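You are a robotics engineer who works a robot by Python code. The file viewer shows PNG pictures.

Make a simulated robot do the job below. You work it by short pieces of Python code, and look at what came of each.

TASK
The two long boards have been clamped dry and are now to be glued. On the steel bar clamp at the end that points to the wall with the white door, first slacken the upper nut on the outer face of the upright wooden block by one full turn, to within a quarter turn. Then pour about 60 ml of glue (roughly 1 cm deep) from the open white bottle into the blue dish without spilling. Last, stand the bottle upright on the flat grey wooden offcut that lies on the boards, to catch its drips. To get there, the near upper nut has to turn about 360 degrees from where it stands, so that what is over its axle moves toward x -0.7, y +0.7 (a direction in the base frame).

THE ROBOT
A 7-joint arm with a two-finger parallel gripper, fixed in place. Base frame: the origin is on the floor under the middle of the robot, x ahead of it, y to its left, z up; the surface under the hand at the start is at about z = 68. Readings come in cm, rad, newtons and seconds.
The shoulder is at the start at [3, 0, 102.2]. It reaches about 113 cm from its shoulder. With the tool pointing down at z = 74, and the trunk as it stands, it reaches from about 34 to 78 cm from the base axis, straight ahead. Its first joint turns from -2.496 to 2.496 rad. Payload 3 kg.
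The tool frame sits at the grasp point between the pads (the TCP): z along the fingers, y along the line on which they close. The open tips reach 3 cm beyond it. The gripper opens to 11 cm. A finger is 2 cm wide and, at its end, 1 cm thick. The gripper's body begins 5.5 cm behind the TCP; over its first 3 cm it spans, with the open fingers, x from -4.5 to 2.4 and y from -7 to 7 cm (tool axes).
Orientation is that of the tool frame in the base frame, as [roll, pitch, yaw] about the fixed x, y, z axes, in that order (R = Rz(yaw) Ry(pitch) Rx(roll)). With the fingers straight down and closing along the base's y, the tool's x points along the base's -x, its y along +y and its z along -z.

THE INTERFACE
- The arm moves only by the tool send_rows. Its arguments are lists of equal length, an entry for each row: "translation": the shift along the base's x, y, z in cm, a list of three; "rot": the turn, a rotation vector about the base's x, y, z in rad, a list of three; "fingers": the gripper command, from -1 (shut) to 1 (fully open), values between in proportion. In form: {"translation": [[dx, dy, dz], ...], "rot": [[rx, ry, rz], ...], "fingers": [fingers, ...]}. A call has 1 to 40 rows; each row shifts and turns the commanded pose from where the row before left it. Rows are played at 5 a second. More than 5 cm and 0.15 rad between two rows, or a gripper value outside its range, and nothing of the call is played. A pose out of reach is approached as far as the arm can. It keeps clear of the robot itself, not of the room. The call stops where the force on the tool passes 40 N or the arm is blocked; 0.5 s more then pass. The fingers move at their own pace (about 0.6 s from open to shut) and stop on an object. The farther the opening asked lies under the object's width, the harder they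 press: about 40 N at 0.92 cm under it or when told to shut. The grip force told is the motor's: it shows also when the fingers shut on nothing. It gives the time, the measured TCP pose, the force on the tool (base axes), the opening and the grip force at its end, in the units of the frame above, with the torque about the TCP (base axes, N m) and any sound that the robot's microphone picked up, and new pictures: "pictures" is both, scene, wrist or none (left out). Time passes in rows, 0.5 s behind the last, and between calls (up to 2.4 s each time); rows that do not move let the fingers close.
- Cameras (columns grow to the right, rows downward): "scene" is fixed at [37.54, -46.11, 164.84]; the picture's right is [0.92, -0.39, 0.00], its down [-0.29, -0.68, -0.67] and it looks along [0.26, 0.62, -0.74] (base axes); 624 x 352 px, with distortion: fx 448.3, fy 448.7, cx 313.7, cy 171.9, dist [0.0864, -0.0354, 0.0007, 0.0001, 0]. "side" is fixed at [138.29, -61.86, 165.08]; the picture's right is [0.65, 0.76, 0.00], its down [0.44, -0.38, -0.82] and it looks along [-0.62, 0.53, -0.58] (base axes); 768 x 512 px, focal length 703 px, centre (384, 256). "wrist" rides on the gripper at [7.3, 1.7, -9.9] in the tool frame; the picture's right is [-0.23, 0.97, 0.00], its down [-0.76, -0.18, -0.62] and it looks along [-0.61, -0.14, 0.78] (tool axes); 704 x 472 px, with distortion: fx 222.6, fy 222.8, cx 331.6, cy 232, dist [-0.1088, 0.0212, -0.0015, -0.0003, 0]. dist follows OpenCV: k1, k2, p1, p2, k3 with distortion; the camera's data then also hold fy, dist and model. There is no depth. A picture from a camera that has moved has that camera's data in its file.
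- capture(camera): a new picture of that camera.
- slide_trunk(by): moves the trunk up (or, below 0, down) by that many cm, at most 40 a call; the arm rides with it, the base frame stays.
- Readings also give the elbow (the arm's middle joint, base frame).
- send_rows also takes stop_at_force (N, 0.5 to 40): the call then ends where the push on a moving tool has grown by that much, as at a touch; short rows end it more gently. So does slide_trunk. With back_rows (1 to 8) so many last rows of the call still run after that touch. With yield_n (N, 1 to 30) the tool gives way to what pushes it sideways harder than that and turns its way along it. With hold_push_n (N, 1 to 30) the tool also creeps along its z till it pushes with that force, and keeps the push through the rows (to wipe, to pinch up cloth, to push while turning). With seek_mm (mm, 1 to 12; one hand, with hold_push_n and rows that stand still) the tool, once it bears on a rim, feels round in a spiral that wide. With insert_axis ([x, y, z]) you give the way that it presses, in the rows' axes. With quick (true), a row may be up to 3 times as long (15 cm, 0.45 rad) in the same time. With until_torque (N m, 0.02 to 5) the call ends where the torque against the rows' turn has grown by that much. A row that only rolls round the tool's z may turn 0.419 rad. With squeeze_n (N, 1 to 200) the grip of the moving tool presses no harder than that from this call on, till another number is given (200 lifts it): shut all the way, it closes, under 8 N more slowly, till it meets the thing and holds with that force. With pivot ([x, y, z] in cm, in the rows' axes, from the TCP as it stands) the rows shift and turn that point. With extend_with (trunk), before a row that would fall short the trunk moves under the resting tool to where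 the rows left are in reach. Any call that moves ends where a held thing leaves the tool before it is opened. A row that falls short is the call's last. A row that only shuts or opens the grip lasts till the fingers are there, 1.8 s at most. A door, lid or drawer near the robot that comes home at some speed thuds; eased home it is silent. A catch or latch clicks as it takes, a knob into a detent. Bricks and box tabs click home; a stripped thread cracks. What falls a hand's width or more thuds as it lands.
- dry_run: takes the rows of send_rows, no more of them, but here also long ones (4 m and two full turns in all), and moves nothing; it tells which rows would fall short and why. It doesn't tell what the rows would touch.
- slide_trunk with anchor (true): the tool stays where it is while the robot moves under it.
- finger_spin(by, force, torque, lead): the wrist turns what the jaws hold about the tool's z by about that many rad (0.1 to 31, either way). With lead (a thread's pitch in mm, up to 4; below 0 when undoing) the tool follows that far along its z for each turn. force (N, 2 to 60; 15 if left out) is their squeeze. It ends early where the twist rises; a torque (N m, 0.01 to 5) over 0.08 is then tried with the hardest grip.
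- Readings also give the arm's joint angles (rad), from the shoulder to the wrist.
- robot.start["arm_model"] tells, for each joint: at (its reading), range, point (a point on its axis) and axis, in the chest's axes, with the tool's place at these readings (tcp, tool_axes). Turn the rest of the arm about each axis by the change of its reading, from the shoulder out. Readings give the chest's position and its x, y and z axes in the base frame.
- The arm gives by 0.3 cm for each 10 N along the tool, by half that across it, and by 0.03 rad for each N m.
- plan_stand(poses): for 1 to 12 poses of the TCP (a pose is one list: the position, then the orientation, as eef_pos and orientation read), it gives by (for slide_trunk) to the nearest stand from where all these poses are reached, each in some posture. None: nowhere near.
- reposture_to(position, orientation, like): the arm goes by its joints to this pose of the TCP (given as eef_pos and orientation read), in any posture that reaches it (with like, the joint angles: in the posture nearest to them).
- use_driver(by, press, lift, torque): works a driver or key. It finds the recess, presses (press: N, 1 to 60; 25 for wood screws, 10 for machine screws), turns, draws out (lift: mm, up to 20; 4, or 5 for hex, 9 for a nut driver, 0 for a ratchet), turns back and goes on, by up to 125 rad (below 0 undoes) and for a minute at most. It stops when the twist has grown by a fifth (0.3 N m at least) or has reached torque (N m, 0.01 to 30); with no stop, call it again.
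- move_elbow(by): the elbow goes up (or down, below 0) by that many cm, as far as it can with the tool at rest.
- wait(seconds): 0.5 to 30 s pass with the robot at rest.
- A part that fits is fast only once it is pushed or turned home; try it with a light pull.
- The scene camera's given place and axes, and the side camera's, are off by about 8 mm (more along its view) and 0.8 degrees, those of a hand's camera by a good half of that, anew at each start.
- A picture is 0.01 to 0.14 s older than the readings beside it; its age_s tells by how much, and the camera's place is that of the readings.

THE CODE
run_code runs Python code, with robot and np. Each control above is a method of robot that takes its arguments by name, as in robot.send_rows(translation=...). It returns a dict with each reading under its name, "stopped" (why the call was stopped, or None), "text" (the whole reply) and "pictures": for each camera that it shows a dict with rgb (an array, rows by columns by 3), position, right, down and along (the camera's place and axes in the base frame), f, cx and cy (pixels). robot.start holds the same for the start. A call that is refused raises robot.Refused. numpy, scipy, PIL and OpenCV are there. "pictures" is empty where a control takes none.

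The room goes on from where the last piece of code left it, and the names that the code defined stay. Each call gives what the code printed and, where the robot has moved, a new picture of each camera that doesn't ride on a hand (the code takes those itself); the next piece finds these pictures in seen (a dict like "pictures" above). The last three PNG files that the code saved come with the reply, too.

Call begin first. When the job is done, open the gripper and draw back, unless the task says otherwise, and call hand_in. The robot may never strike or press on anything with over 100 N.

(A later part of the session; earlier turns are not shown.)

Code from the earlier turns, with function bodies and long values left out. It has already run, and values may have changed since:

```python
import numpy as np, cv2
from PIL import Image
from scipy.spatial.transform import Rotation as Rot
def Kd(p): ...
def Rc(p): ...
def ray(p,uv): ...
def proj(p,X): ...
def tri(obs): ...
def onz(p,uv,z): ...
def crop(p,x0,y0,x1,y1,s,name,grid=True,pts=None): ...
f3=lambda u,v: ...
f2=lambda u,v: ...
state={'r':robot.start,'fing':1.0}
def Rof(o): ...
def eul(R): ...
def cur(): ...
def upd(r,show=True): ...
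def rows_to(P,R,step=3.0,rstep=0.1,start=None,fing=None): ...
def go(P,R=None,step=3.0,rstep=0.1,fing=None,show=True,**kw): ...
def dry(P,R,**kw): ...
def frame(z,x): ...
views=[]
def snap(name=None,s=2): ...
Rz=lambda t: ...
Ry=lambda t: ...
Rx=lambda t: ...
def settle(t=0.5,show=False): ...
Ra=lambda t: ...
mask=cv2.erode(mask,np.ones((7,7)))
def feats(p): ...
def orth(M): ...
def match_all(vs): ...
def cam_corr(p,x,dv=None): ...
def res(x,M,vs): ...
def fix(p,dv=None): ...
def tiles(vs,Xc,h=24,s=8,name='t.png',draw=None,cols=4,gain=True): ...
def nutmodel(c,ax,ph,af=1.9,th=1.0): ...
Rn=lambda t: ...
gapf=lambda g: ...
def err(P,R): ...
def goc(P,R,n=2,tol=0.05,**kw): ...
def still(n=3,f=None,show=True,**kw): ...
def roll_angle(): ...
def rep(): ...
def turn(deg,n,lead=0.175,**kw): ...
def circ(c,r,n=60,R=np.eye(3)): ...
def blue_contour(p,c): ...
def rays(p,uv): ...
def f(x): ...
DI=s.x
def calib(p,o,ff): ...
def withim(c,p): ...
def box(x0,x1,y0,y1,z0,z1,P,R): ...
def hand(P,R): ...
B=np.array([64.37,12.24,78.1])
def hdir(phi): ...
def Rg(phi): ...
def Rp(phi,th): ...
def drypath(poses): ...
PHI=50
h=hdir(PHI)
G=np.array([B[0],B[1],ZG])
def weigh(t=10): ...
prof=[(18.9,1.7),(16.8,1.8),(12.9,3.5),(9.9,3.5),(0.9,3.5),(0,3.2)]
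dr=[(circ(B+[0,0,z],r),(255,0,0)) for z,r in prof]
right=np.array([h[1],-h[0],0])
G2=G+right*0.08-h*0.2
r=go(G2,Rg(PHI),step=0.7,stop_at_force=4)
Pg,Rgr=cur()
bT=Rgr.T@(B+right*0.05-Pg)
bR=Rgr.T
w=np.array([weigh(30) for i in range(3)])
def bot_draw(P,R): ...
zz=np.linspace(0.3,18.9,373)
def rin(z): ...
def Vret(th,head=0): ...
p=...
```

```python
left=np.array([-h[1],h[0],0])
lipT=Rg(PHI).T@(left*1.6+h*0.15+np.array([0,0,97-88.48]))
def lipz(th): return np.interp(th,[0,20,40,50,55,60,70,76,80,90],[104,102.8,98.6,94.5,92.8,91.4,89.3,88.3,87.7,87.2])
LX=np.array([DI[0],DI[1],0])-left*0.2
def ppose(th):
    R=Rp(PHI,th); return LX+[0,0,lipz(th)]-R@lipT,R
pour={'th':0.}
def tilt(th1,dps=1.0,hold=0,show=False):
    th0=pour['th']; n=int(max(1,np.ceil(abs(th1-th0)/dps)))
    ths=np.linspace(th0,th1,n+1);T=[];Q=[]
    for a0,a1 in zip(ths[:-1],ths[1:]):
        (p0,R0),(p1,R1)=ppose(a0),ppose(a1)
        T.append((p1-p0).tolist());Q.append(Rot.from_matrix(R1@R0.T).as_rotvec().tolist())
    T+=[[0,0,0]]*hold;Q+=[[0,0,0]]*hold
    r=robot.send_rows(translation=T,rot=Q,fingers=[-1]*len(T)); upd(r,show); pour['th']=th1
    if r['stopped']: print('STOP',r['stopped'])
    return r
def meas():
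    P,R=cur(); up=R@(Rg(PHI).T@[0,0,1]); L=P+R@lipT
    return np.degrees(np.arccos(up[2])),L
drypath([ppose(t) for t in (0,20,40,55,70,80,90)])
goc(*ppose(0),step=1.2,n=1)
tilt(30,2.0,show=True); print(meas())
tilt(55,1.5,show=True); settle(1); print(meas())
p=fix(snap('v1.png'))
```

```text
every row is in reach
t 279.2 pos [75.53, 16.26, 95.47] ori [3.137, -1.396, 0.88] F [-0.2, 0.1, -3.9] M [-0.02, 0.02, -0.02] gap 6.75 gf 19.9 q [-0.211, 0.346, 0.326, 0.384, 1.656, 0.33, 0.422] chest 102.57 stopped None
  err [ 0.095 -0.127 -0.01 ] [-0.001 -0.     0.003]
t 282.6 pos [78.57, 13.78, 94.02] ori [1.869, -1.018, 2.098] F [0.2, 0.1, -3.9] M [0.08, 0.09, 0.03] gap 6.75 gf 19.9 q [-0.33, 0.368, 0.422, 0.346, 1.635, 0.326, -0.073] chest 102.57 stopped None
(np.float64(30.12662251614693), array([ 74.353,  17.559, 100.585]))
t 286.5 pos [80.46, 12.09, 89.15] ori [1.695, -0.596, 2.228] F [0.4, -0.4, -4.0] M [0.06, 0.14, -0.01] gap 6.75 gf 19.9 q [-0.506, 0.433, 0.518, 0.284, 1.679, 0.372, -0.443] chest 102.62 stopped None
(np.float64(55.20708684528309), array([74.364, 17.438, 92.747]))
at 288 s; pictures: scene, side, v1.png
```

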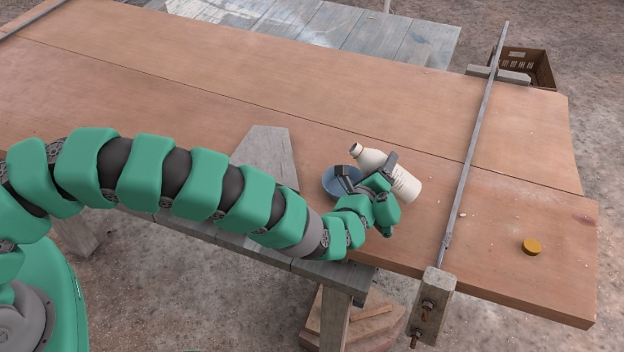

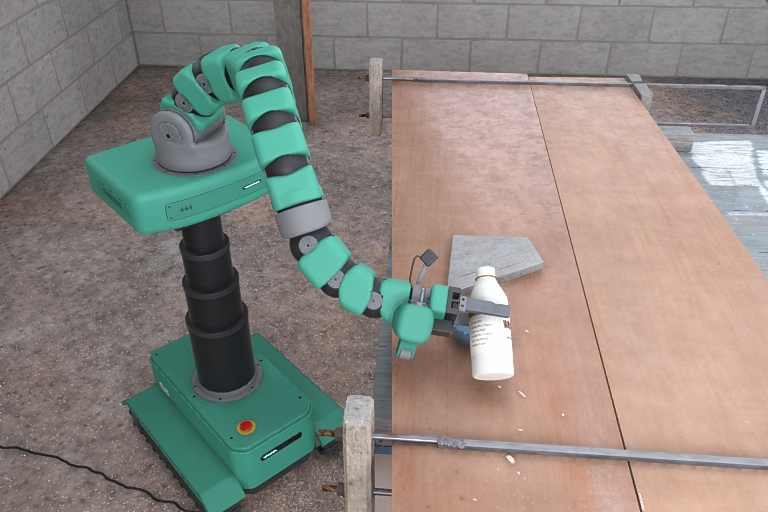

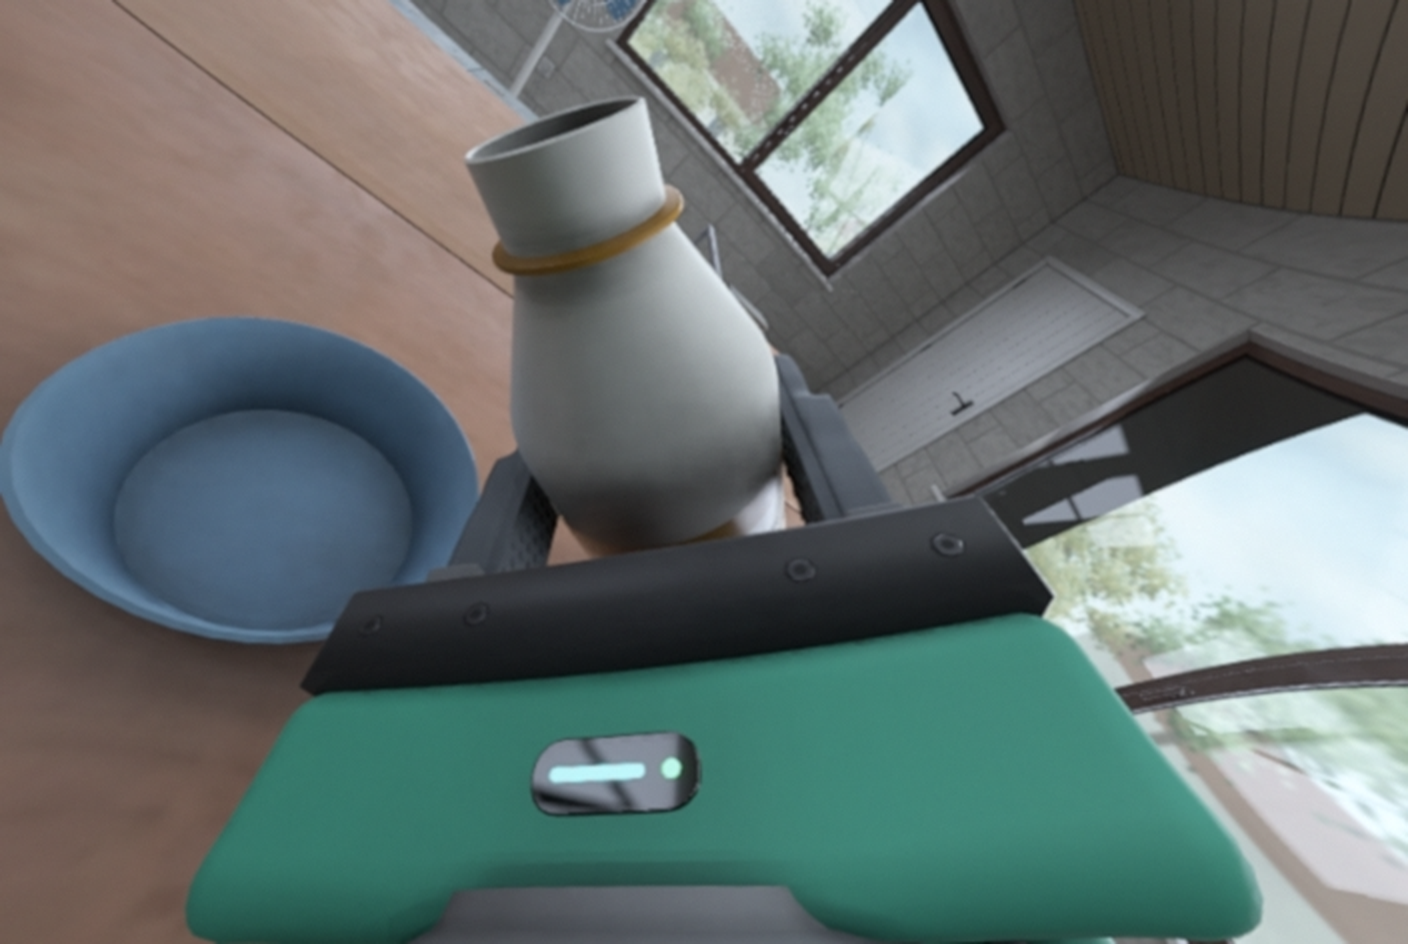

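```python
def glue_frac(p,r=3.0):
    m=np.zeros((472,704),np.uint8); cv2.fillPoly(m,[proj(p,circ([DI[0],DI[1],78.5],r)).round().astype(np.int32)],1)
    m=(m>0)&(mask>0); im=p['rgb'].astype(float); b=(im[...,2]-im[...,0])/(im.sum(2)+1)
    return (b[m]<0.04).mean(), np.median(b[m])
def dish_draw(zs=(78.5,79.5)):
    return [(circ(DI[:3],DI[3]),(255,0,0))]+[(circ([DI[0],DI[1],z],4.3+(z-78.5)*0.32),(0,255,0)) for z in zs]
def look(name='t.png',draw=None,p=None,s=3):
    im=cv2.resize(p['rgb'][20:350,0:400],None,fx=s,fy=s,interpolation=cv2.INTER_CUBIC)
    for pl,col in (draw or []):
        uv=(proj(p,pl)-[0,20]+0.5)*s-0.5
        cv2.polylines(im,[(uv*16).round().astype(np.int32)],False,col,1,cv2.LINE_AA,4)
    Image.fromarray(im).save(name)
print(glue_frac(p))
for th in (58,61,63,65,67,68.5,70,71,72):
    r=tilt(th,0.75,hold=4); p=fix(snap()); g=glue_frac(p)
    print(th,r['clock'],meas(),g,r.get('mean force'),r['joint angles'])
    if g[0]>0.005 or r['stopped']:
        tilt(th-5,2.5);break
L=meas()[1]
look(p=p,draw=dish_draw((78.5,))+[(np.array([L,[L[0],L[1],78.5]]),(255,255,0))])
```

```text
(np.float64(0.0), np.float64(0.15584415584415584))
58 291.6 (np.float64(57.92506705493663), array([74.476, 17.494, 91.758])) (np.float64(0.0), np.float64(0.15406162464985995)) [-0.02, -0.04, -3.74] [-0.531, 0.442, 0.531, 0.278, 1.691, 0.379, -0.483]
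61 293.4 (np.float64(61.1118792458144), array([74.445, 17.405, 91.145])) (np.float64(0.0), np.float64(0.15527950310559005)) [-0.1, -0.04, -3.68] [-0.511, 0.443, 0.517, 0.281, 1.717, 0.38, -0.555]
63 294.9 (np.float64(63.141703881011416), array([74.272, 17.469, 90.642])) (np.float64(0.0), np.float64(0.15593220338983052)) [0.22, -0.19, -3.59] [-0.529, 0.449, 0.524, 0.276, 1.728, 0.386, -0.583]
65 296.4 (np.float64(64.87817956628052), array([74.355, 17.359, 90.288])) (np.float64(0.0), np.float64(0.15217391304347827)) [0.14, 0.05, -3.61] [-0.541, 0.452, 0.531, 0.272, 1.731, 0.389, -0.604]
67 297.9 (np.float64(67.26438064255133), array([74.319, 17.47 , 89.697])) (np.float64(0.0), np.float64(0.14960629921259844)) [0.07, -0.08, -3.43] [-0.501, 0.45, 0.506, 0.281, 1.754, 0.389, -0.674]
68.5 299.2 (np.float64(68.41993199633231), array([74.429, 17.589, 89.495])) (np.float64(0.0), np.float64(0.15178571428571427)) [-0.18, 0.19, -3.42] [-0.51, 0.452, 0.511, 0.279, 1.754, 0.391, -0.691]
70 300.5 (np.float64(70.01971966468336), array([74.538, 17.378, 89.197])) (np.float64(0.0), np.float64(0.1527777777777778)) [0.01, -0.3, -3.68] [-0.522, 0.456, 0.517, 0.276, 1.759, 0.394, -0.71]
71 301.8 (np.float64(71.21240133944299), array([74.486, 17.395, 89.029])) (np.float64(0.0), np.float64(0.15457413249211358)) [0.24, 0.06, -3.85] [-0.506, 0.456, 0.506, 0.279, 1.773, 0.394, -0.744]
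72 303.1 (np.float64(71.94807463634996), array([74.281, 17.35 , 88.899])) (np.float64(0.0), np.float64(0.1510989010989011)) [-0.16, 0.28, -3.63] [-0.513, 0.459, 0.51, 0.278, 1.778, 0.4, -0.754]
at 303 s; pictures: scene, side, t.png
```

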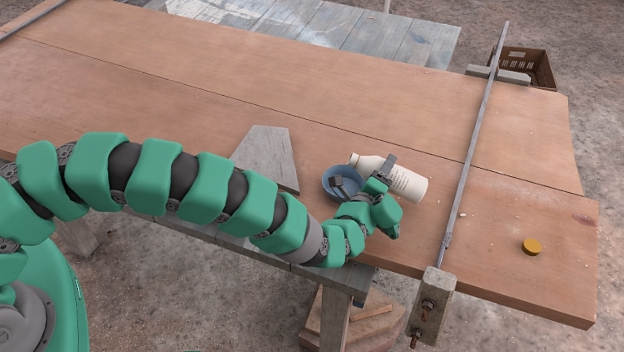

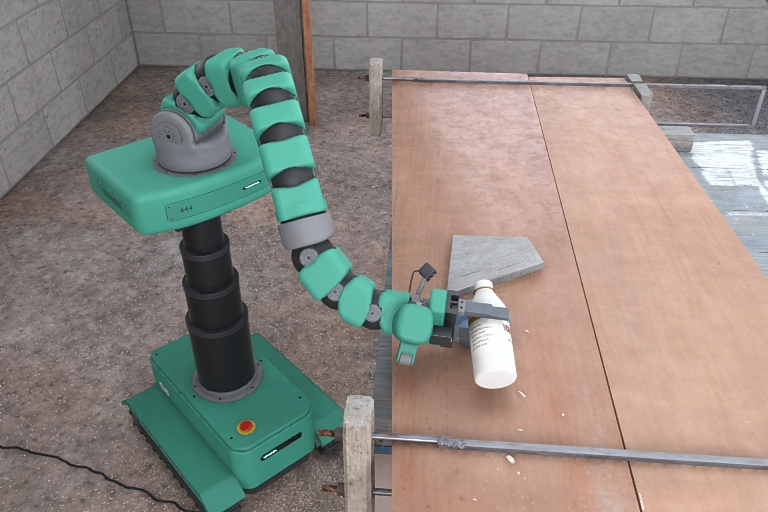

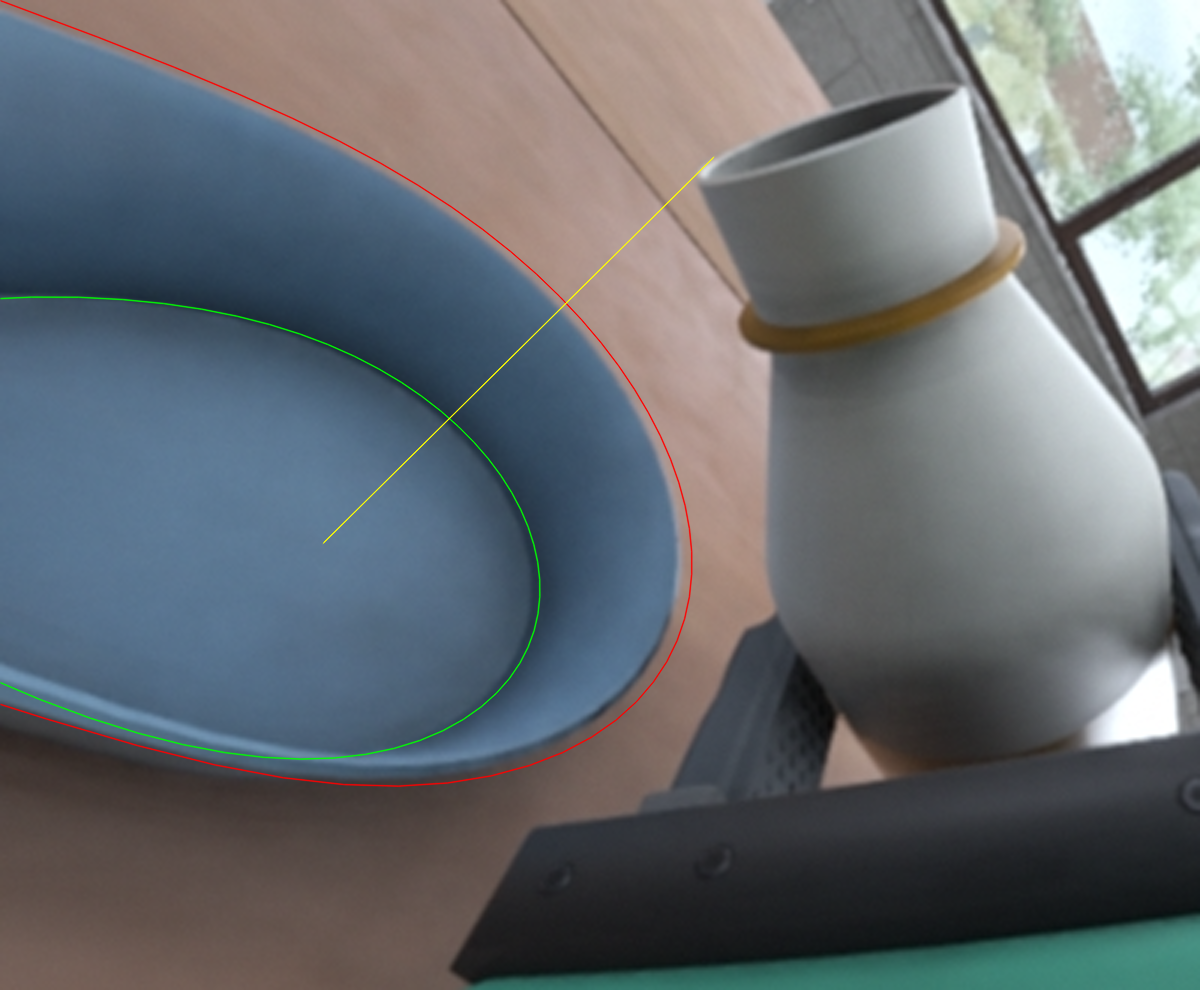

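```python
w=np.array([weigh(30) for i in range(2)]);print(w); W72=-w[:,2].mean()
p_empty=fix(snap())
th=72
while th<86:
    th+=0.5
    r=tilt(th,0.5,hold=5); p=fix(snap()); g=glue_frac(p)
    print(th,r['clock'],'%.2f'%meas()[0],meas()[1],g,r.get('mean force'))
    if g[0]>0.004 or r['stopped']: break
look(p=p,name='t.png')
if g[0]>0.004:
    settle(1.0); p=fix(snap()); look(p=p,name='t2.png'); print(glue_frac(p))
    TH0=th; tilt(th-4,2.0,hold=5); p=fix(snap()); look(p=p,name='t3.png'); print(glue_frac(p))
```

```text
[[ 0.03  0.04 -3.84]
 [-0.01 -0.01 -3.77]]
72.5 364.7 72.62 [74.512 17.267 88.807] (np.float64(0.0), np.float64(0.15135135135135136)) [0.07, -0.12, -3.58]
73.0 366.0 72.96 [74.468 17.222 88.746] (np.float64(0.0), np.float64(0.15204678362573099)) [-0.19, -0.11, -3.53]
73.5 367.3 73.69 [74.326 17.367 88.515] (np.float64(0.0), np.float64(0.1531791907514451)) [-0.06, 0.41, -3.87]
74.0 368.6 73.91 [74.285 17.372 88.433] (np.float64(0.0), np.float64(0.15315315315315314)) [0.04, -0.09, -3.8]
74.5 369.9 74.51 [74.451 17.379 88.364] (np.float64(0.0), np.float64(0.1540880503144654)) [-0.08, -0.23, -3.75]
75.0 371.2 75.11 [74.411 17.382 88.323] (np.float64(0.0), np.float64(0.15294117647058825)) [-0.36, 0.14, -3.87]
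75.5 372.5 75.69 [74.434 17.423 88.225] (np.float64(0.0), np.float64(0.15483870967741936)) [0.15, 0.02, -3.65]
76.0 373.8 76.05 [74.484 17.437 88.151] (np.float64(0.0), np.float64(0.15269461077844312)) [-0.2, 0.13, -3.47]
76.5 375.1 76.13 [74.434 17.447 88.119] (np.float64(0.0), np.float64(0.15384615384615385)) [-0.02, -0.06, -3.51]
77.0 376.4 77.07 [74.344 17.568 87.946] (np.float64(0.0), np.float64(0.15337423312883436)) [-0.05, 0.25, -3.7]
77.5 377.7 77.47 [74.293 17.52  87.856] (np.float64(0.0), np.float64(0.15151515151515152)) [-0.01, 0.03, -3.85]
78.0 379.0 78.23 [74.348 17.399 87.833] (np.float64(0.0), np.float64(0.1524390243902439)) [-0.19, 0.02, -4.09]
78.5 380.3 78.48 [74.466 17.438 87.823] (np.float64(0.0), np.float64(0.15123456790123457)) [0.05, -0.08, -3.95]
79.0 381.6 79.18 [74.406 17.389 87.678] (np.float64(0.0), np.float64(0.15027322404371585)) [0.1, 0.08, -3.61]
79.5 382.9 79.45 [74.335 17.478 87.677] (np.float64(0.0), np.float64(0.1503957783641161)) [0.13, 0.28, -3.6]
80.0 384.2 80.08 [74.458 17.402 87.592] (np.float64(0.0), np.float64(0.15151515151515152)) [-0.05, -0.09, -3.93]
80.5 385.5 80.52 [74.466 17.377 87.534] (np.float64(0.0), np.float64(0.1501416430594901)) [-0.01, 0.15, -3.63]
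81.0 386.8 80.96 [74.558 17.478 87.468] (np.float64(0.0), np.float64(0.150997150997151)) [-0.02, 0.22, -3.58]
81.5 388.1 81.55 [74.348 17.414 87.549] (np.float64(0.0), np.float64(0.15151515151515152)) [-0.12, -0.08, -3.5]
82.0 389.4 81.96 [74.34  17.492 87.437] (np.float64(0.0), np.float64(0.1519756838905775)) [0.13, -0.32, -3.64]
82.5 390.7 82.61 [74.29  17.504 87.428] (np.float64(0.0), np.float64(0.15151515151515152)) [-0.26, 0.12, -4.02]
83.0 392.0 82.89 [74.293 17.555 87.367] (np.float64(0.0), np.float64(0.1513353115727003)) [-0.23, -0.07, -3.61]
83.5 393.3 83.49 [74.441 17.585 87.416] (np.float64(0.0), np.float64(0.15160349854227406)) [0.03, 0.04, -3.73]
84.0 394.6 83.94 [74.404 17.53  87.348] (np.float64(0.034695817490494295), np.float64(0.15335463258785942)) [-0.19, 0.16, -3.66]
(np.float64(0.1200516058939363), np.float64(0.15028901734104047))
(np.float64(0.13760583740620913), np.float64(0.15123456790123457))
at 398 s; pictures: scene, side, t.png, t2.png, t3.png
```

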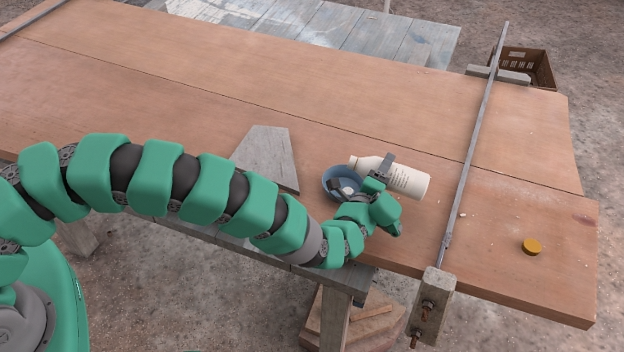

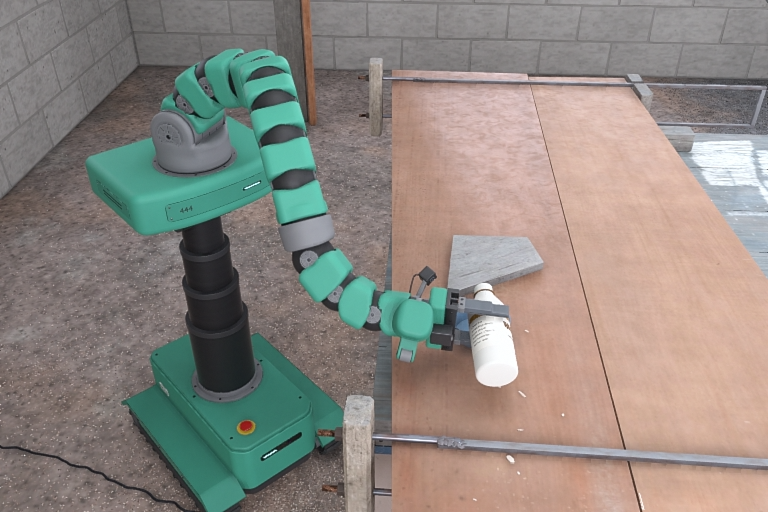

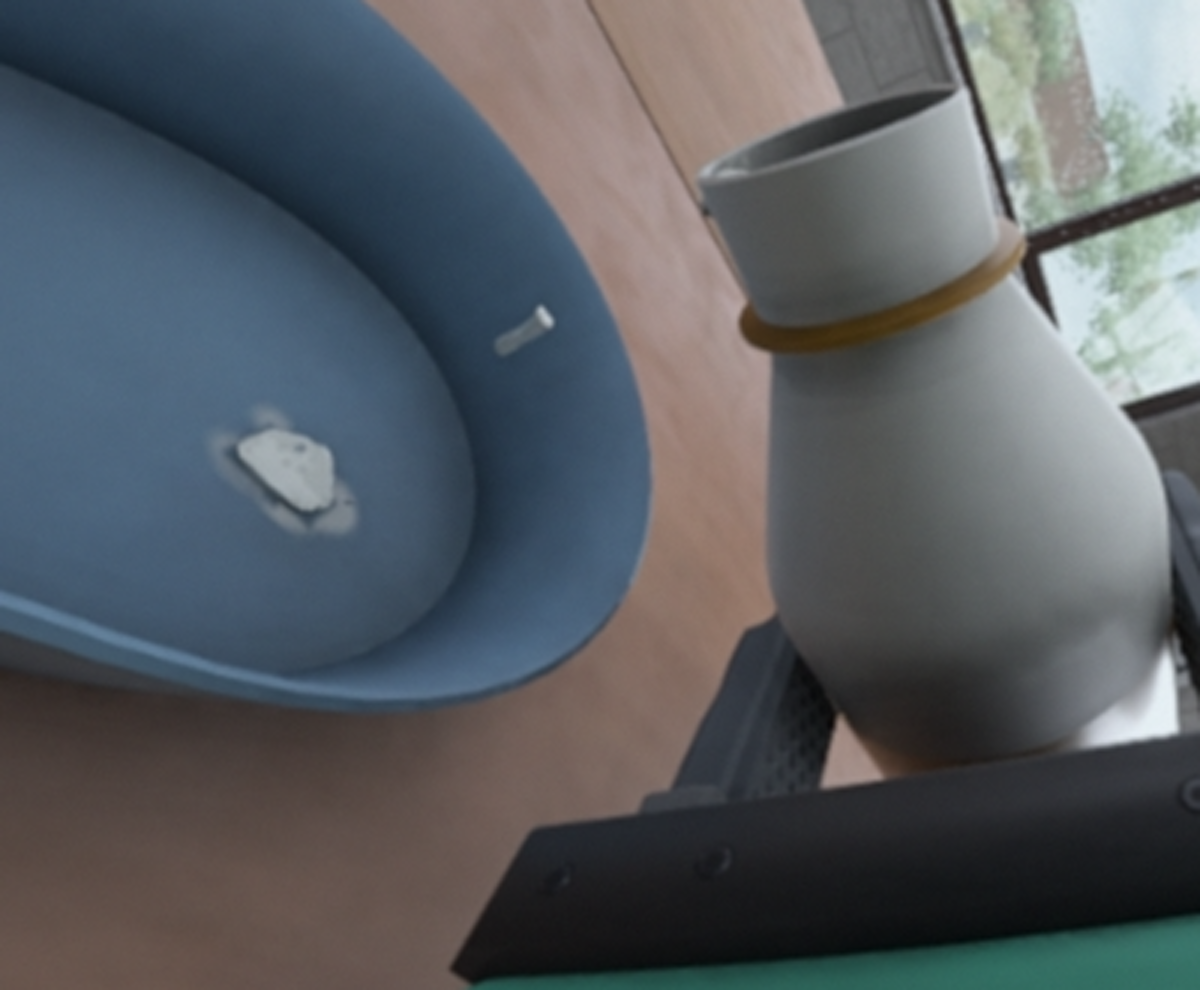

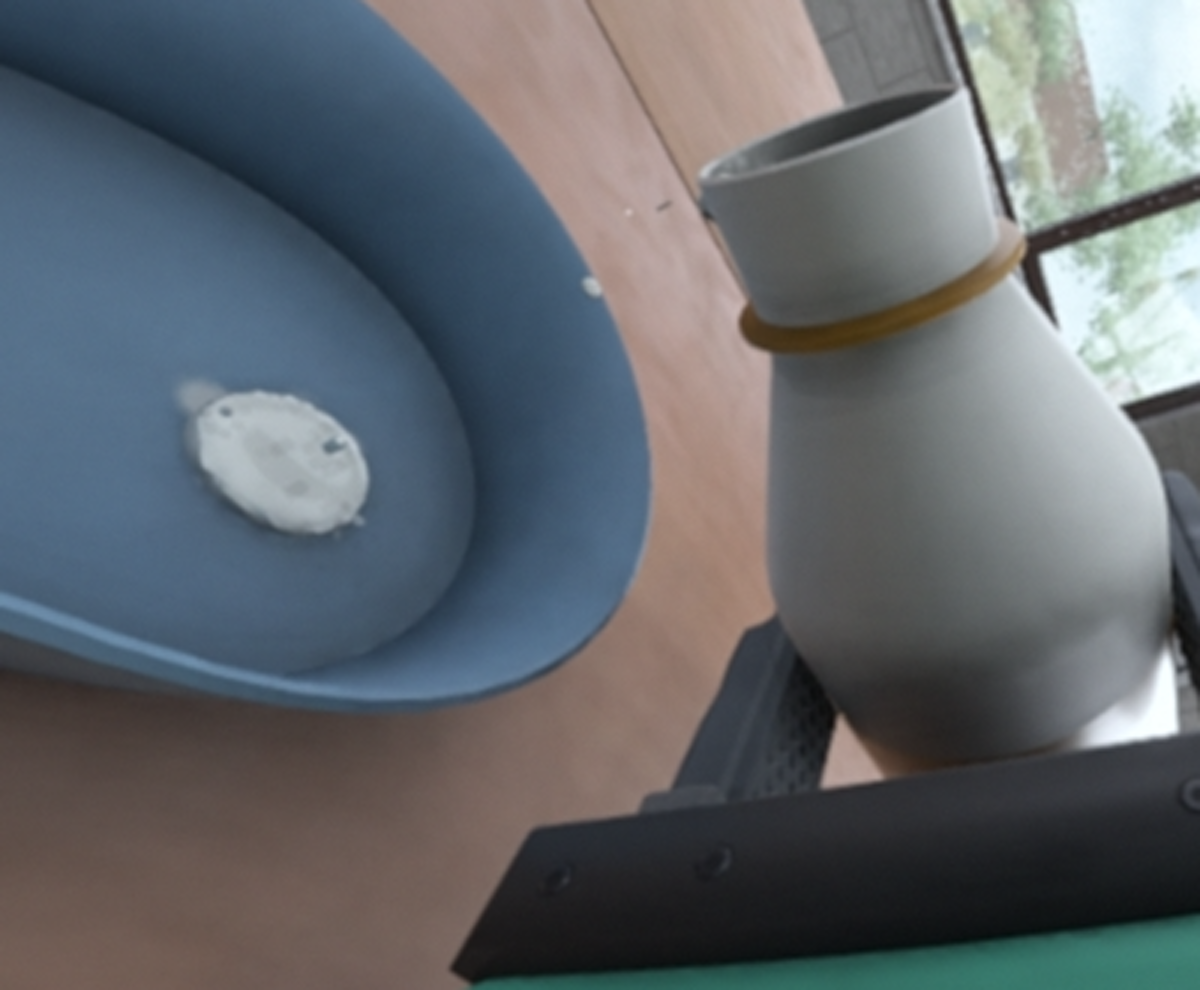

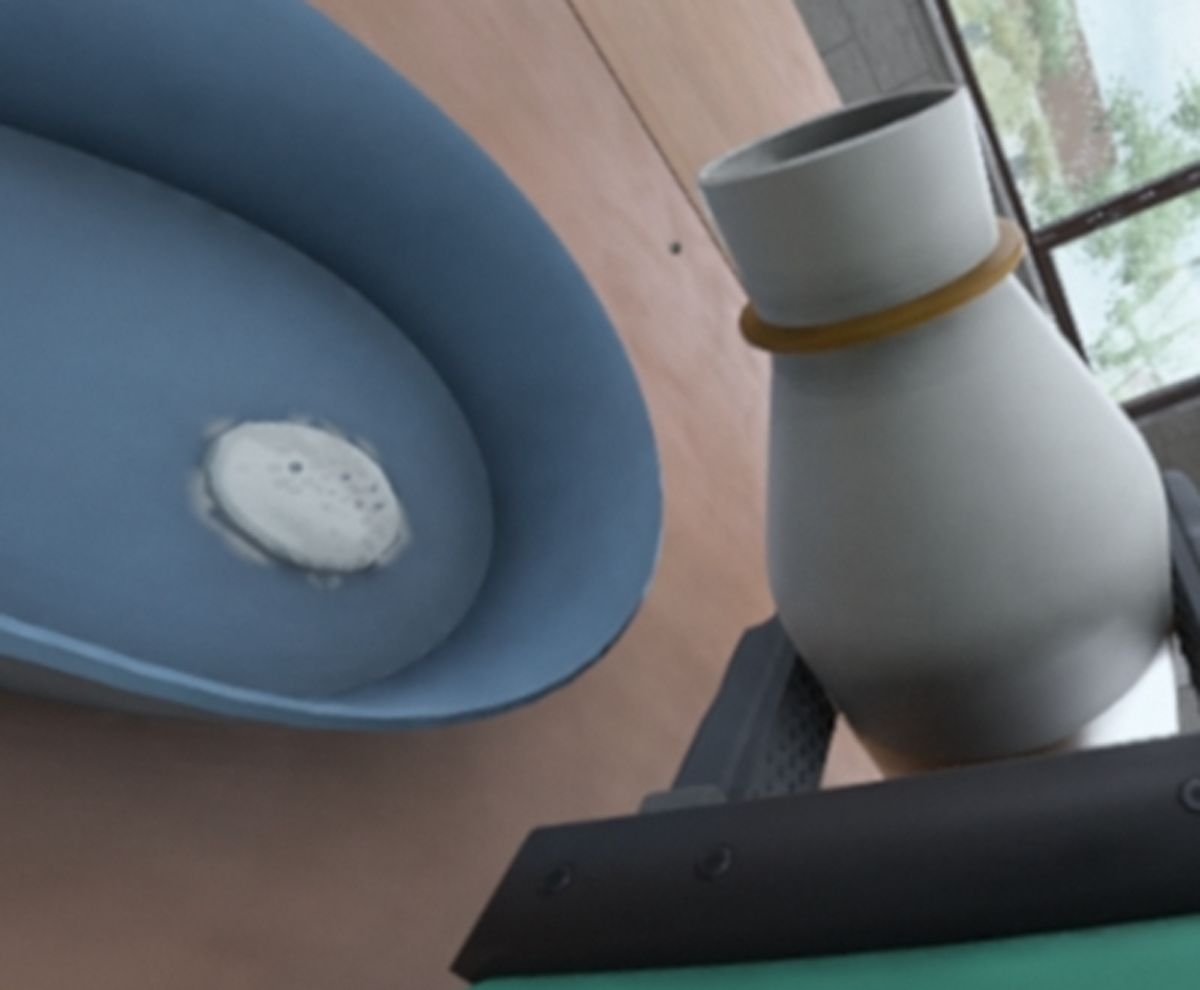

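```python
c=onz(p,(305/3-.5,495/3+20-.5),78.7);print('puddle',c,(c-DI[:3])@left,(c-DI[:3])@h)
def shift(d):
    global LX
    LX=LX+d; upd(robot.send_rows(translation=[(d/3).tolist()]*3,rot=[[0,0,0]]*3,fingers=[-1]*3),False)
shift(left*0.8)
def montage(ps,name,cols=3,labels=None,s=1.25):
    ims=[]
    for i,p in enumerate(ps):
        im=cv2.resize(p['rgb'][0:300,0:380],None,fx=s,fy=s,interpolation=cv2.INTER_CUBIC)
        if labels: cv2.putText(im,str(labels[i]),(5,20),0,0.6,(255,255,0),2)
        ims.append(im)
    while len(ims)%cols: ims.append(np.zeros_like(ims[0]))
    Image.fromarray(np.vstack([np.hstack(ims[i:i+cols]) for i in range(0,len(ims),cols)])).save(name)
ps=[];lb=[]
tilt(85,1.0)
for i in range(5):
    r=settle(1.0); ps.append(fix(snap())); lb.append(r['clock']); print(r['clock'],'%.2f'%meas()[0],r['mean force'],glue_frac(ps[-1]))
tilt(77,2.0); settle(4); ps.append(fix(snap())); lb.append('back')
w=weigh(30);print(w, 'poured g',(3.78+w[2])/9.81*1000)
montage(ps,'t.png',labels=lb)
p=fix(snap()); look(p=p,name='t2.png')
```

```text
puddle [74.789 16.591 78.7  ] -1.173426829859142 -0.4097592075155882
404.0 85.19 [-0.01, -0.07, -3.87] (np.float64(0.1578394007096859), np.float64(0.1522491349480969))
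405.1 85.19 [0.26, -0.21, -3.84] (np.float64(0.3658825075568406), np.float64(0.1443661971830986))
406.1 85.19 [-0.04, -0.35, -3.56] (np.float64(0.5084367408574617), np.float64(0.03759398496240601))
407.2 85.19 [0.03, -0.28, -3.97] (np.float64(0.608390231092437), np.float64(0.031315240083507306))
408.3 85.19 [0.11, 0.19, -3.76] (np.float64(0.7023176416518941), np.float64(0.029876977152899824))
[-0.02  0.03 -3.63] poured g 15.290519877675832
at 444 s; pictures: scene, side, t.png, t2.png
```

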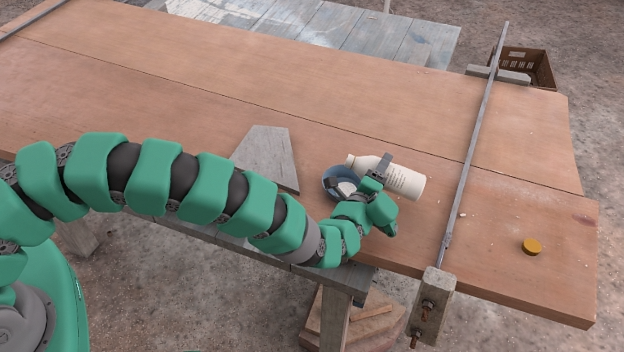

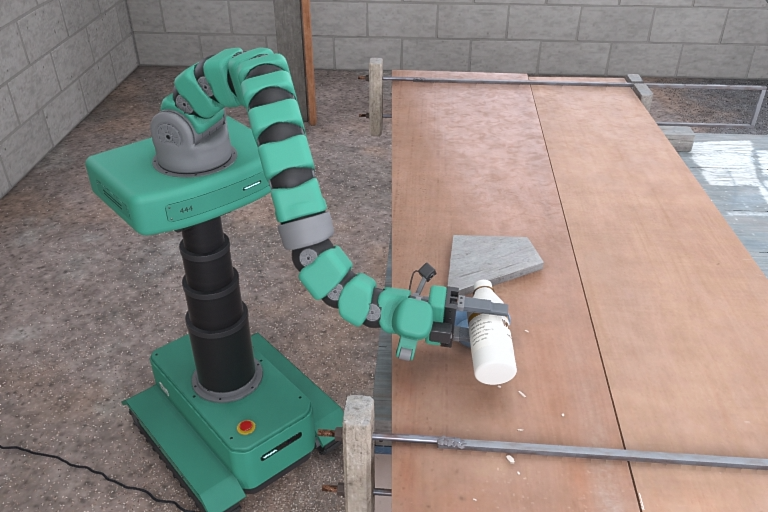

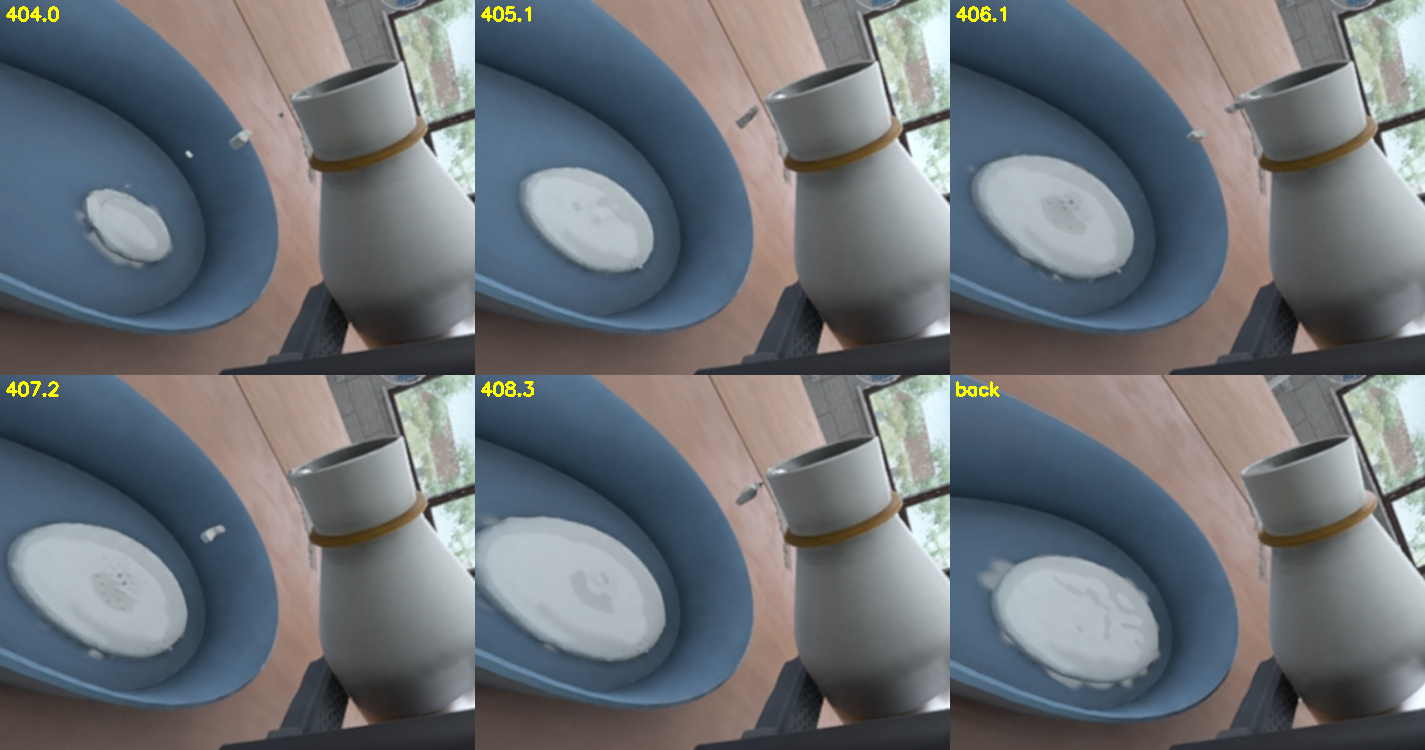

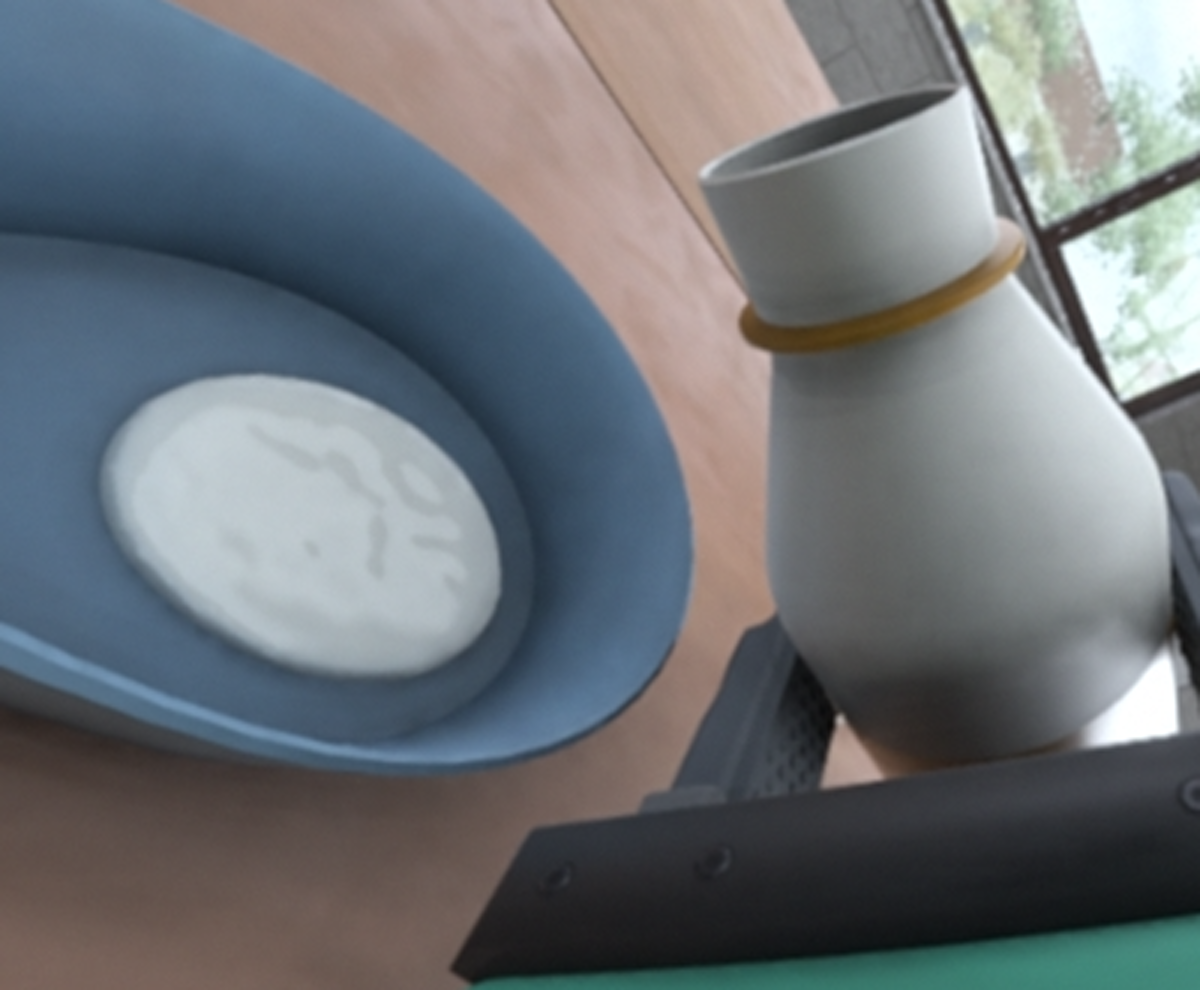

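```python
ps=[];lb=[]
tilt(86.5,1.0)
for i in range(5):
    r=settle(1.5); ps.append(fix(snap())); lb.append(r['clock']); print(r['clock'],'%.2f'%meas()[0],meas()[1],r['mean force'],glue_frac(ps[-1]))
tilt(77,2.0); settle(5); ps.append(fix(snap())); lb.append('back')
w=np.array([weigh(30) for i in range(2)]);print(w, 'poured g',(3.777+w[:,2].mean())/9.81*1000)
montage(ps,'t.png',labels=lb)
p=fix(snap()); look(p=p,name='t2.png',draw=dish_draw((78.5,79.0,79.5)))
```

```text
447.5 86.50 [73.708 18.04  87.273] [0.01, 0.21, -3.33] (np.float64(0.9963424988570309), np.float64(0.027624309392265192))
449.1 86.50 [73.708 18.04  87.273] [0.08, 0.09, -3.42] (np.float64(0.9995424238462544), np.float64(0.02717391304347826))
450.6 86.50 [73.708 18.04  87.273] [-0.17, -0.16, -3.74] (np.float64(1.0), np.float64(0.02692652948487778))
452.2 86.50 [73.708 18.04  87.273] [0.13, -0.1, -3.55] (np.float64(0.9943827563683867), np.float64(0.027131782945736434))
453.8 86.50 [73.698 18.04  87.273] [0.15, 0.21, -3.29] (np.float64(1.0), np.float64(0.02676864244741874))
[[ 0.03 -0.03 -3.34]
 [ 0.06  0.01 -3.4 ]] poured g 41.48827726809378
at 520 s; pictures: scene, side, t.png, t2.png
```

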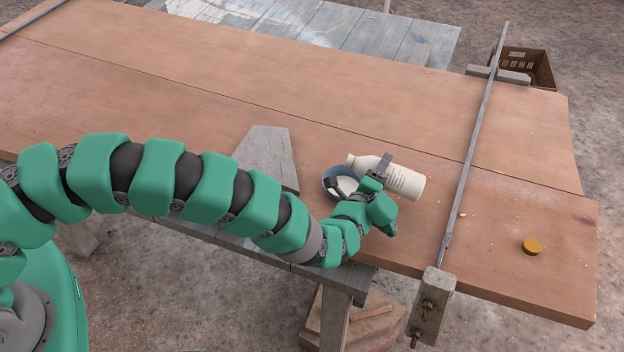

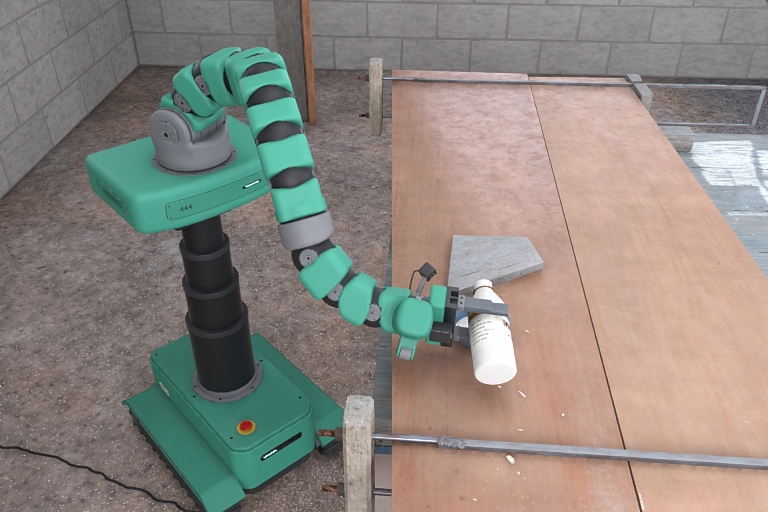

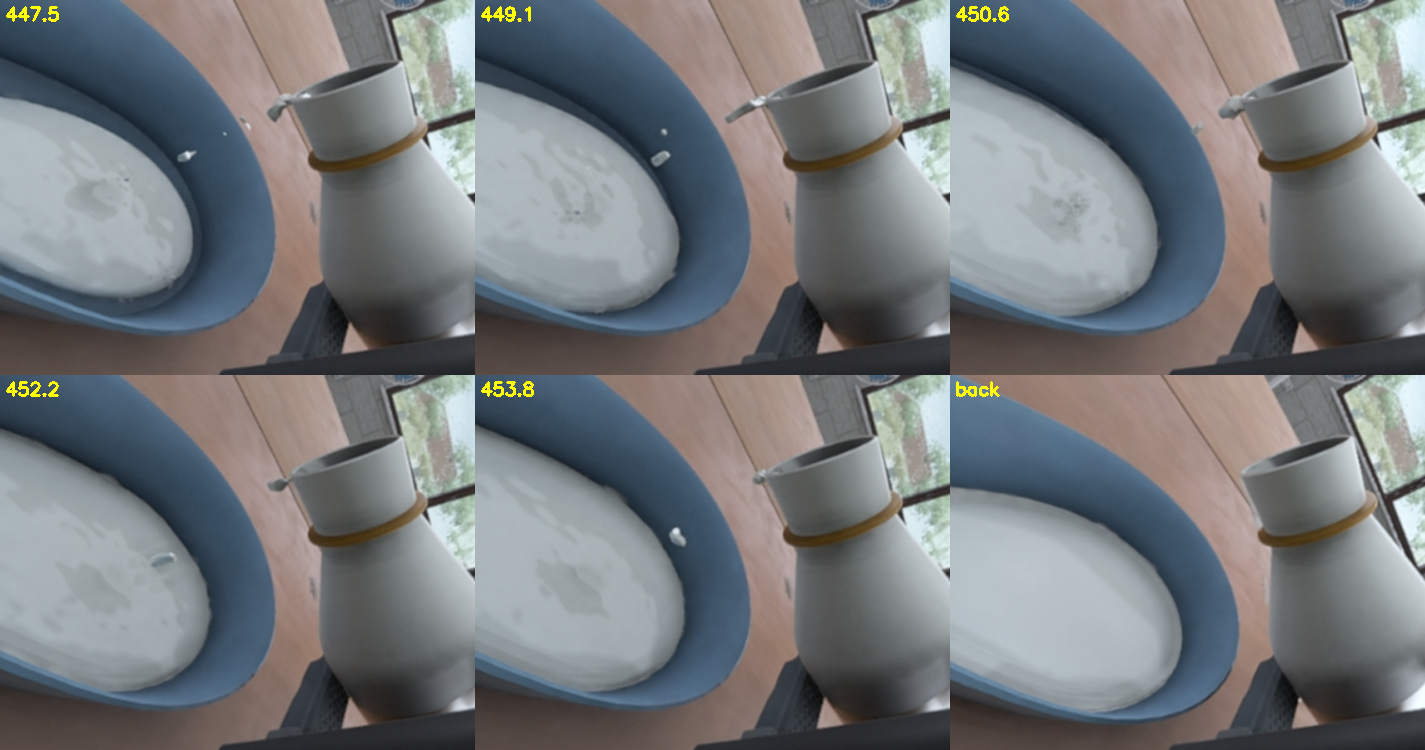

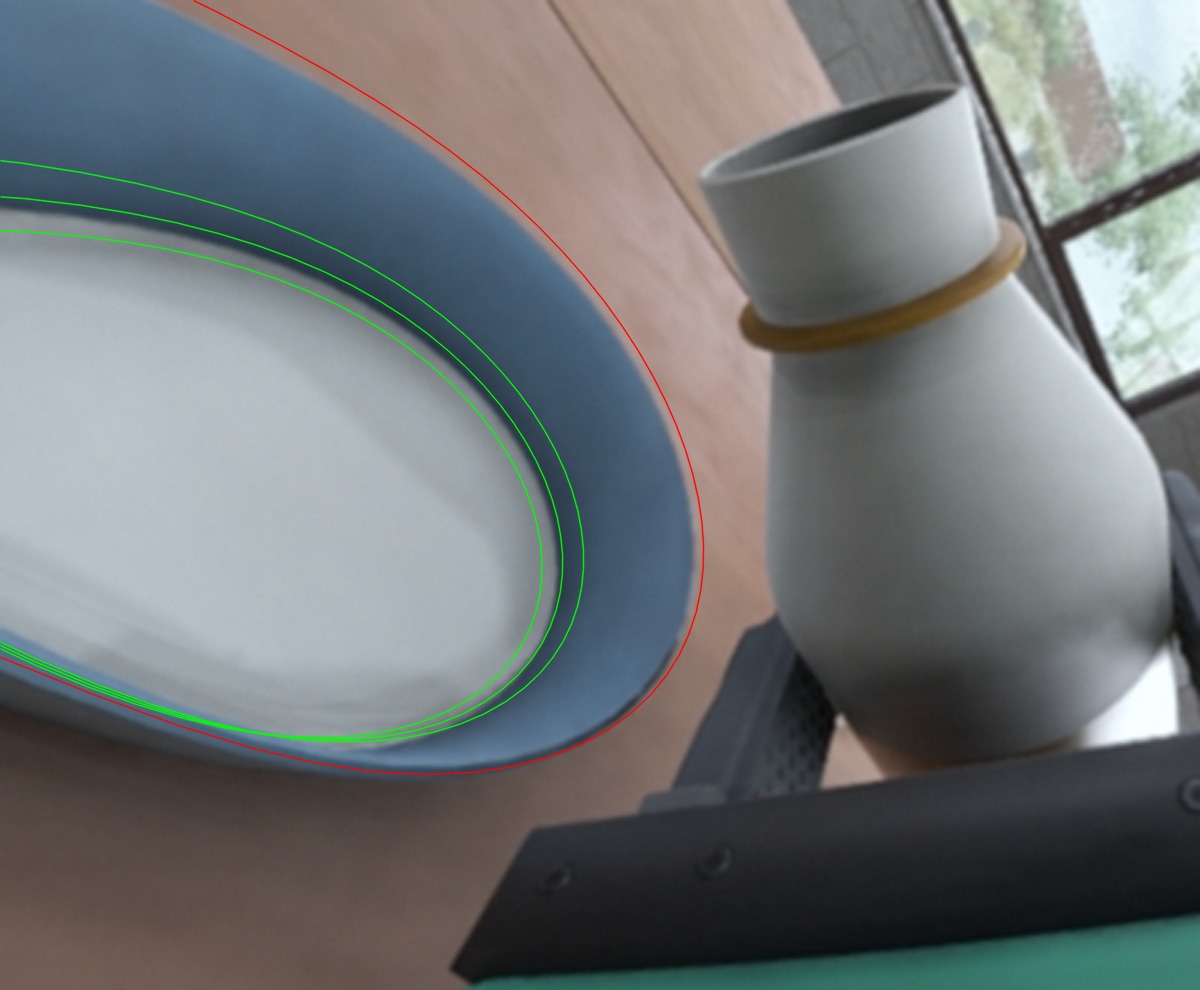

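```python
ps=[];lb=[]
tilt(87.5,1.0)
for i in range(4):
    r=settle(1.3); ps.append(fix(snap())); lb.append(r['clock']); print(r['clock'],'%.2f'%meas()[0],meas()[1],r['mean force'])
tilt(77,2.0); settle(5); ps.append(fix(snap())); lb.append('back')
w=np.array([weigh(30) for i in range(3)]);print(w, 'poured g',(3.777+w[:,2].mean())/9.81*1000)
montage(ps,'t.png',labels=lb)
p=fix(snap()); look(p=p,name='t2.png',draw=dish_draw((78.5,79.0,79.5)))
```

```text
524.2 87.49 [73.823 17.965 87.374] [0.01, 0.0, -3.06]
525.5 87.49 [73.823 17.965 87.374] [-0.26, 0.05, -3.51]
526.9 87.49 [73.823 17.965 87.364] [-0.1, 0.06, -3.06]
528.2 87.49 [73.813 17.965 87.364] [0.16, -0.12, -3.38]
[[-0.05 -0.01 -3.15]
 [ 0.02  0.01 -3.12]
 [ 0.05  0.03 -3.2 ]] poured g 63.23479442745503
at 625 s; pictures: scene, side, t.png, t2.png
```

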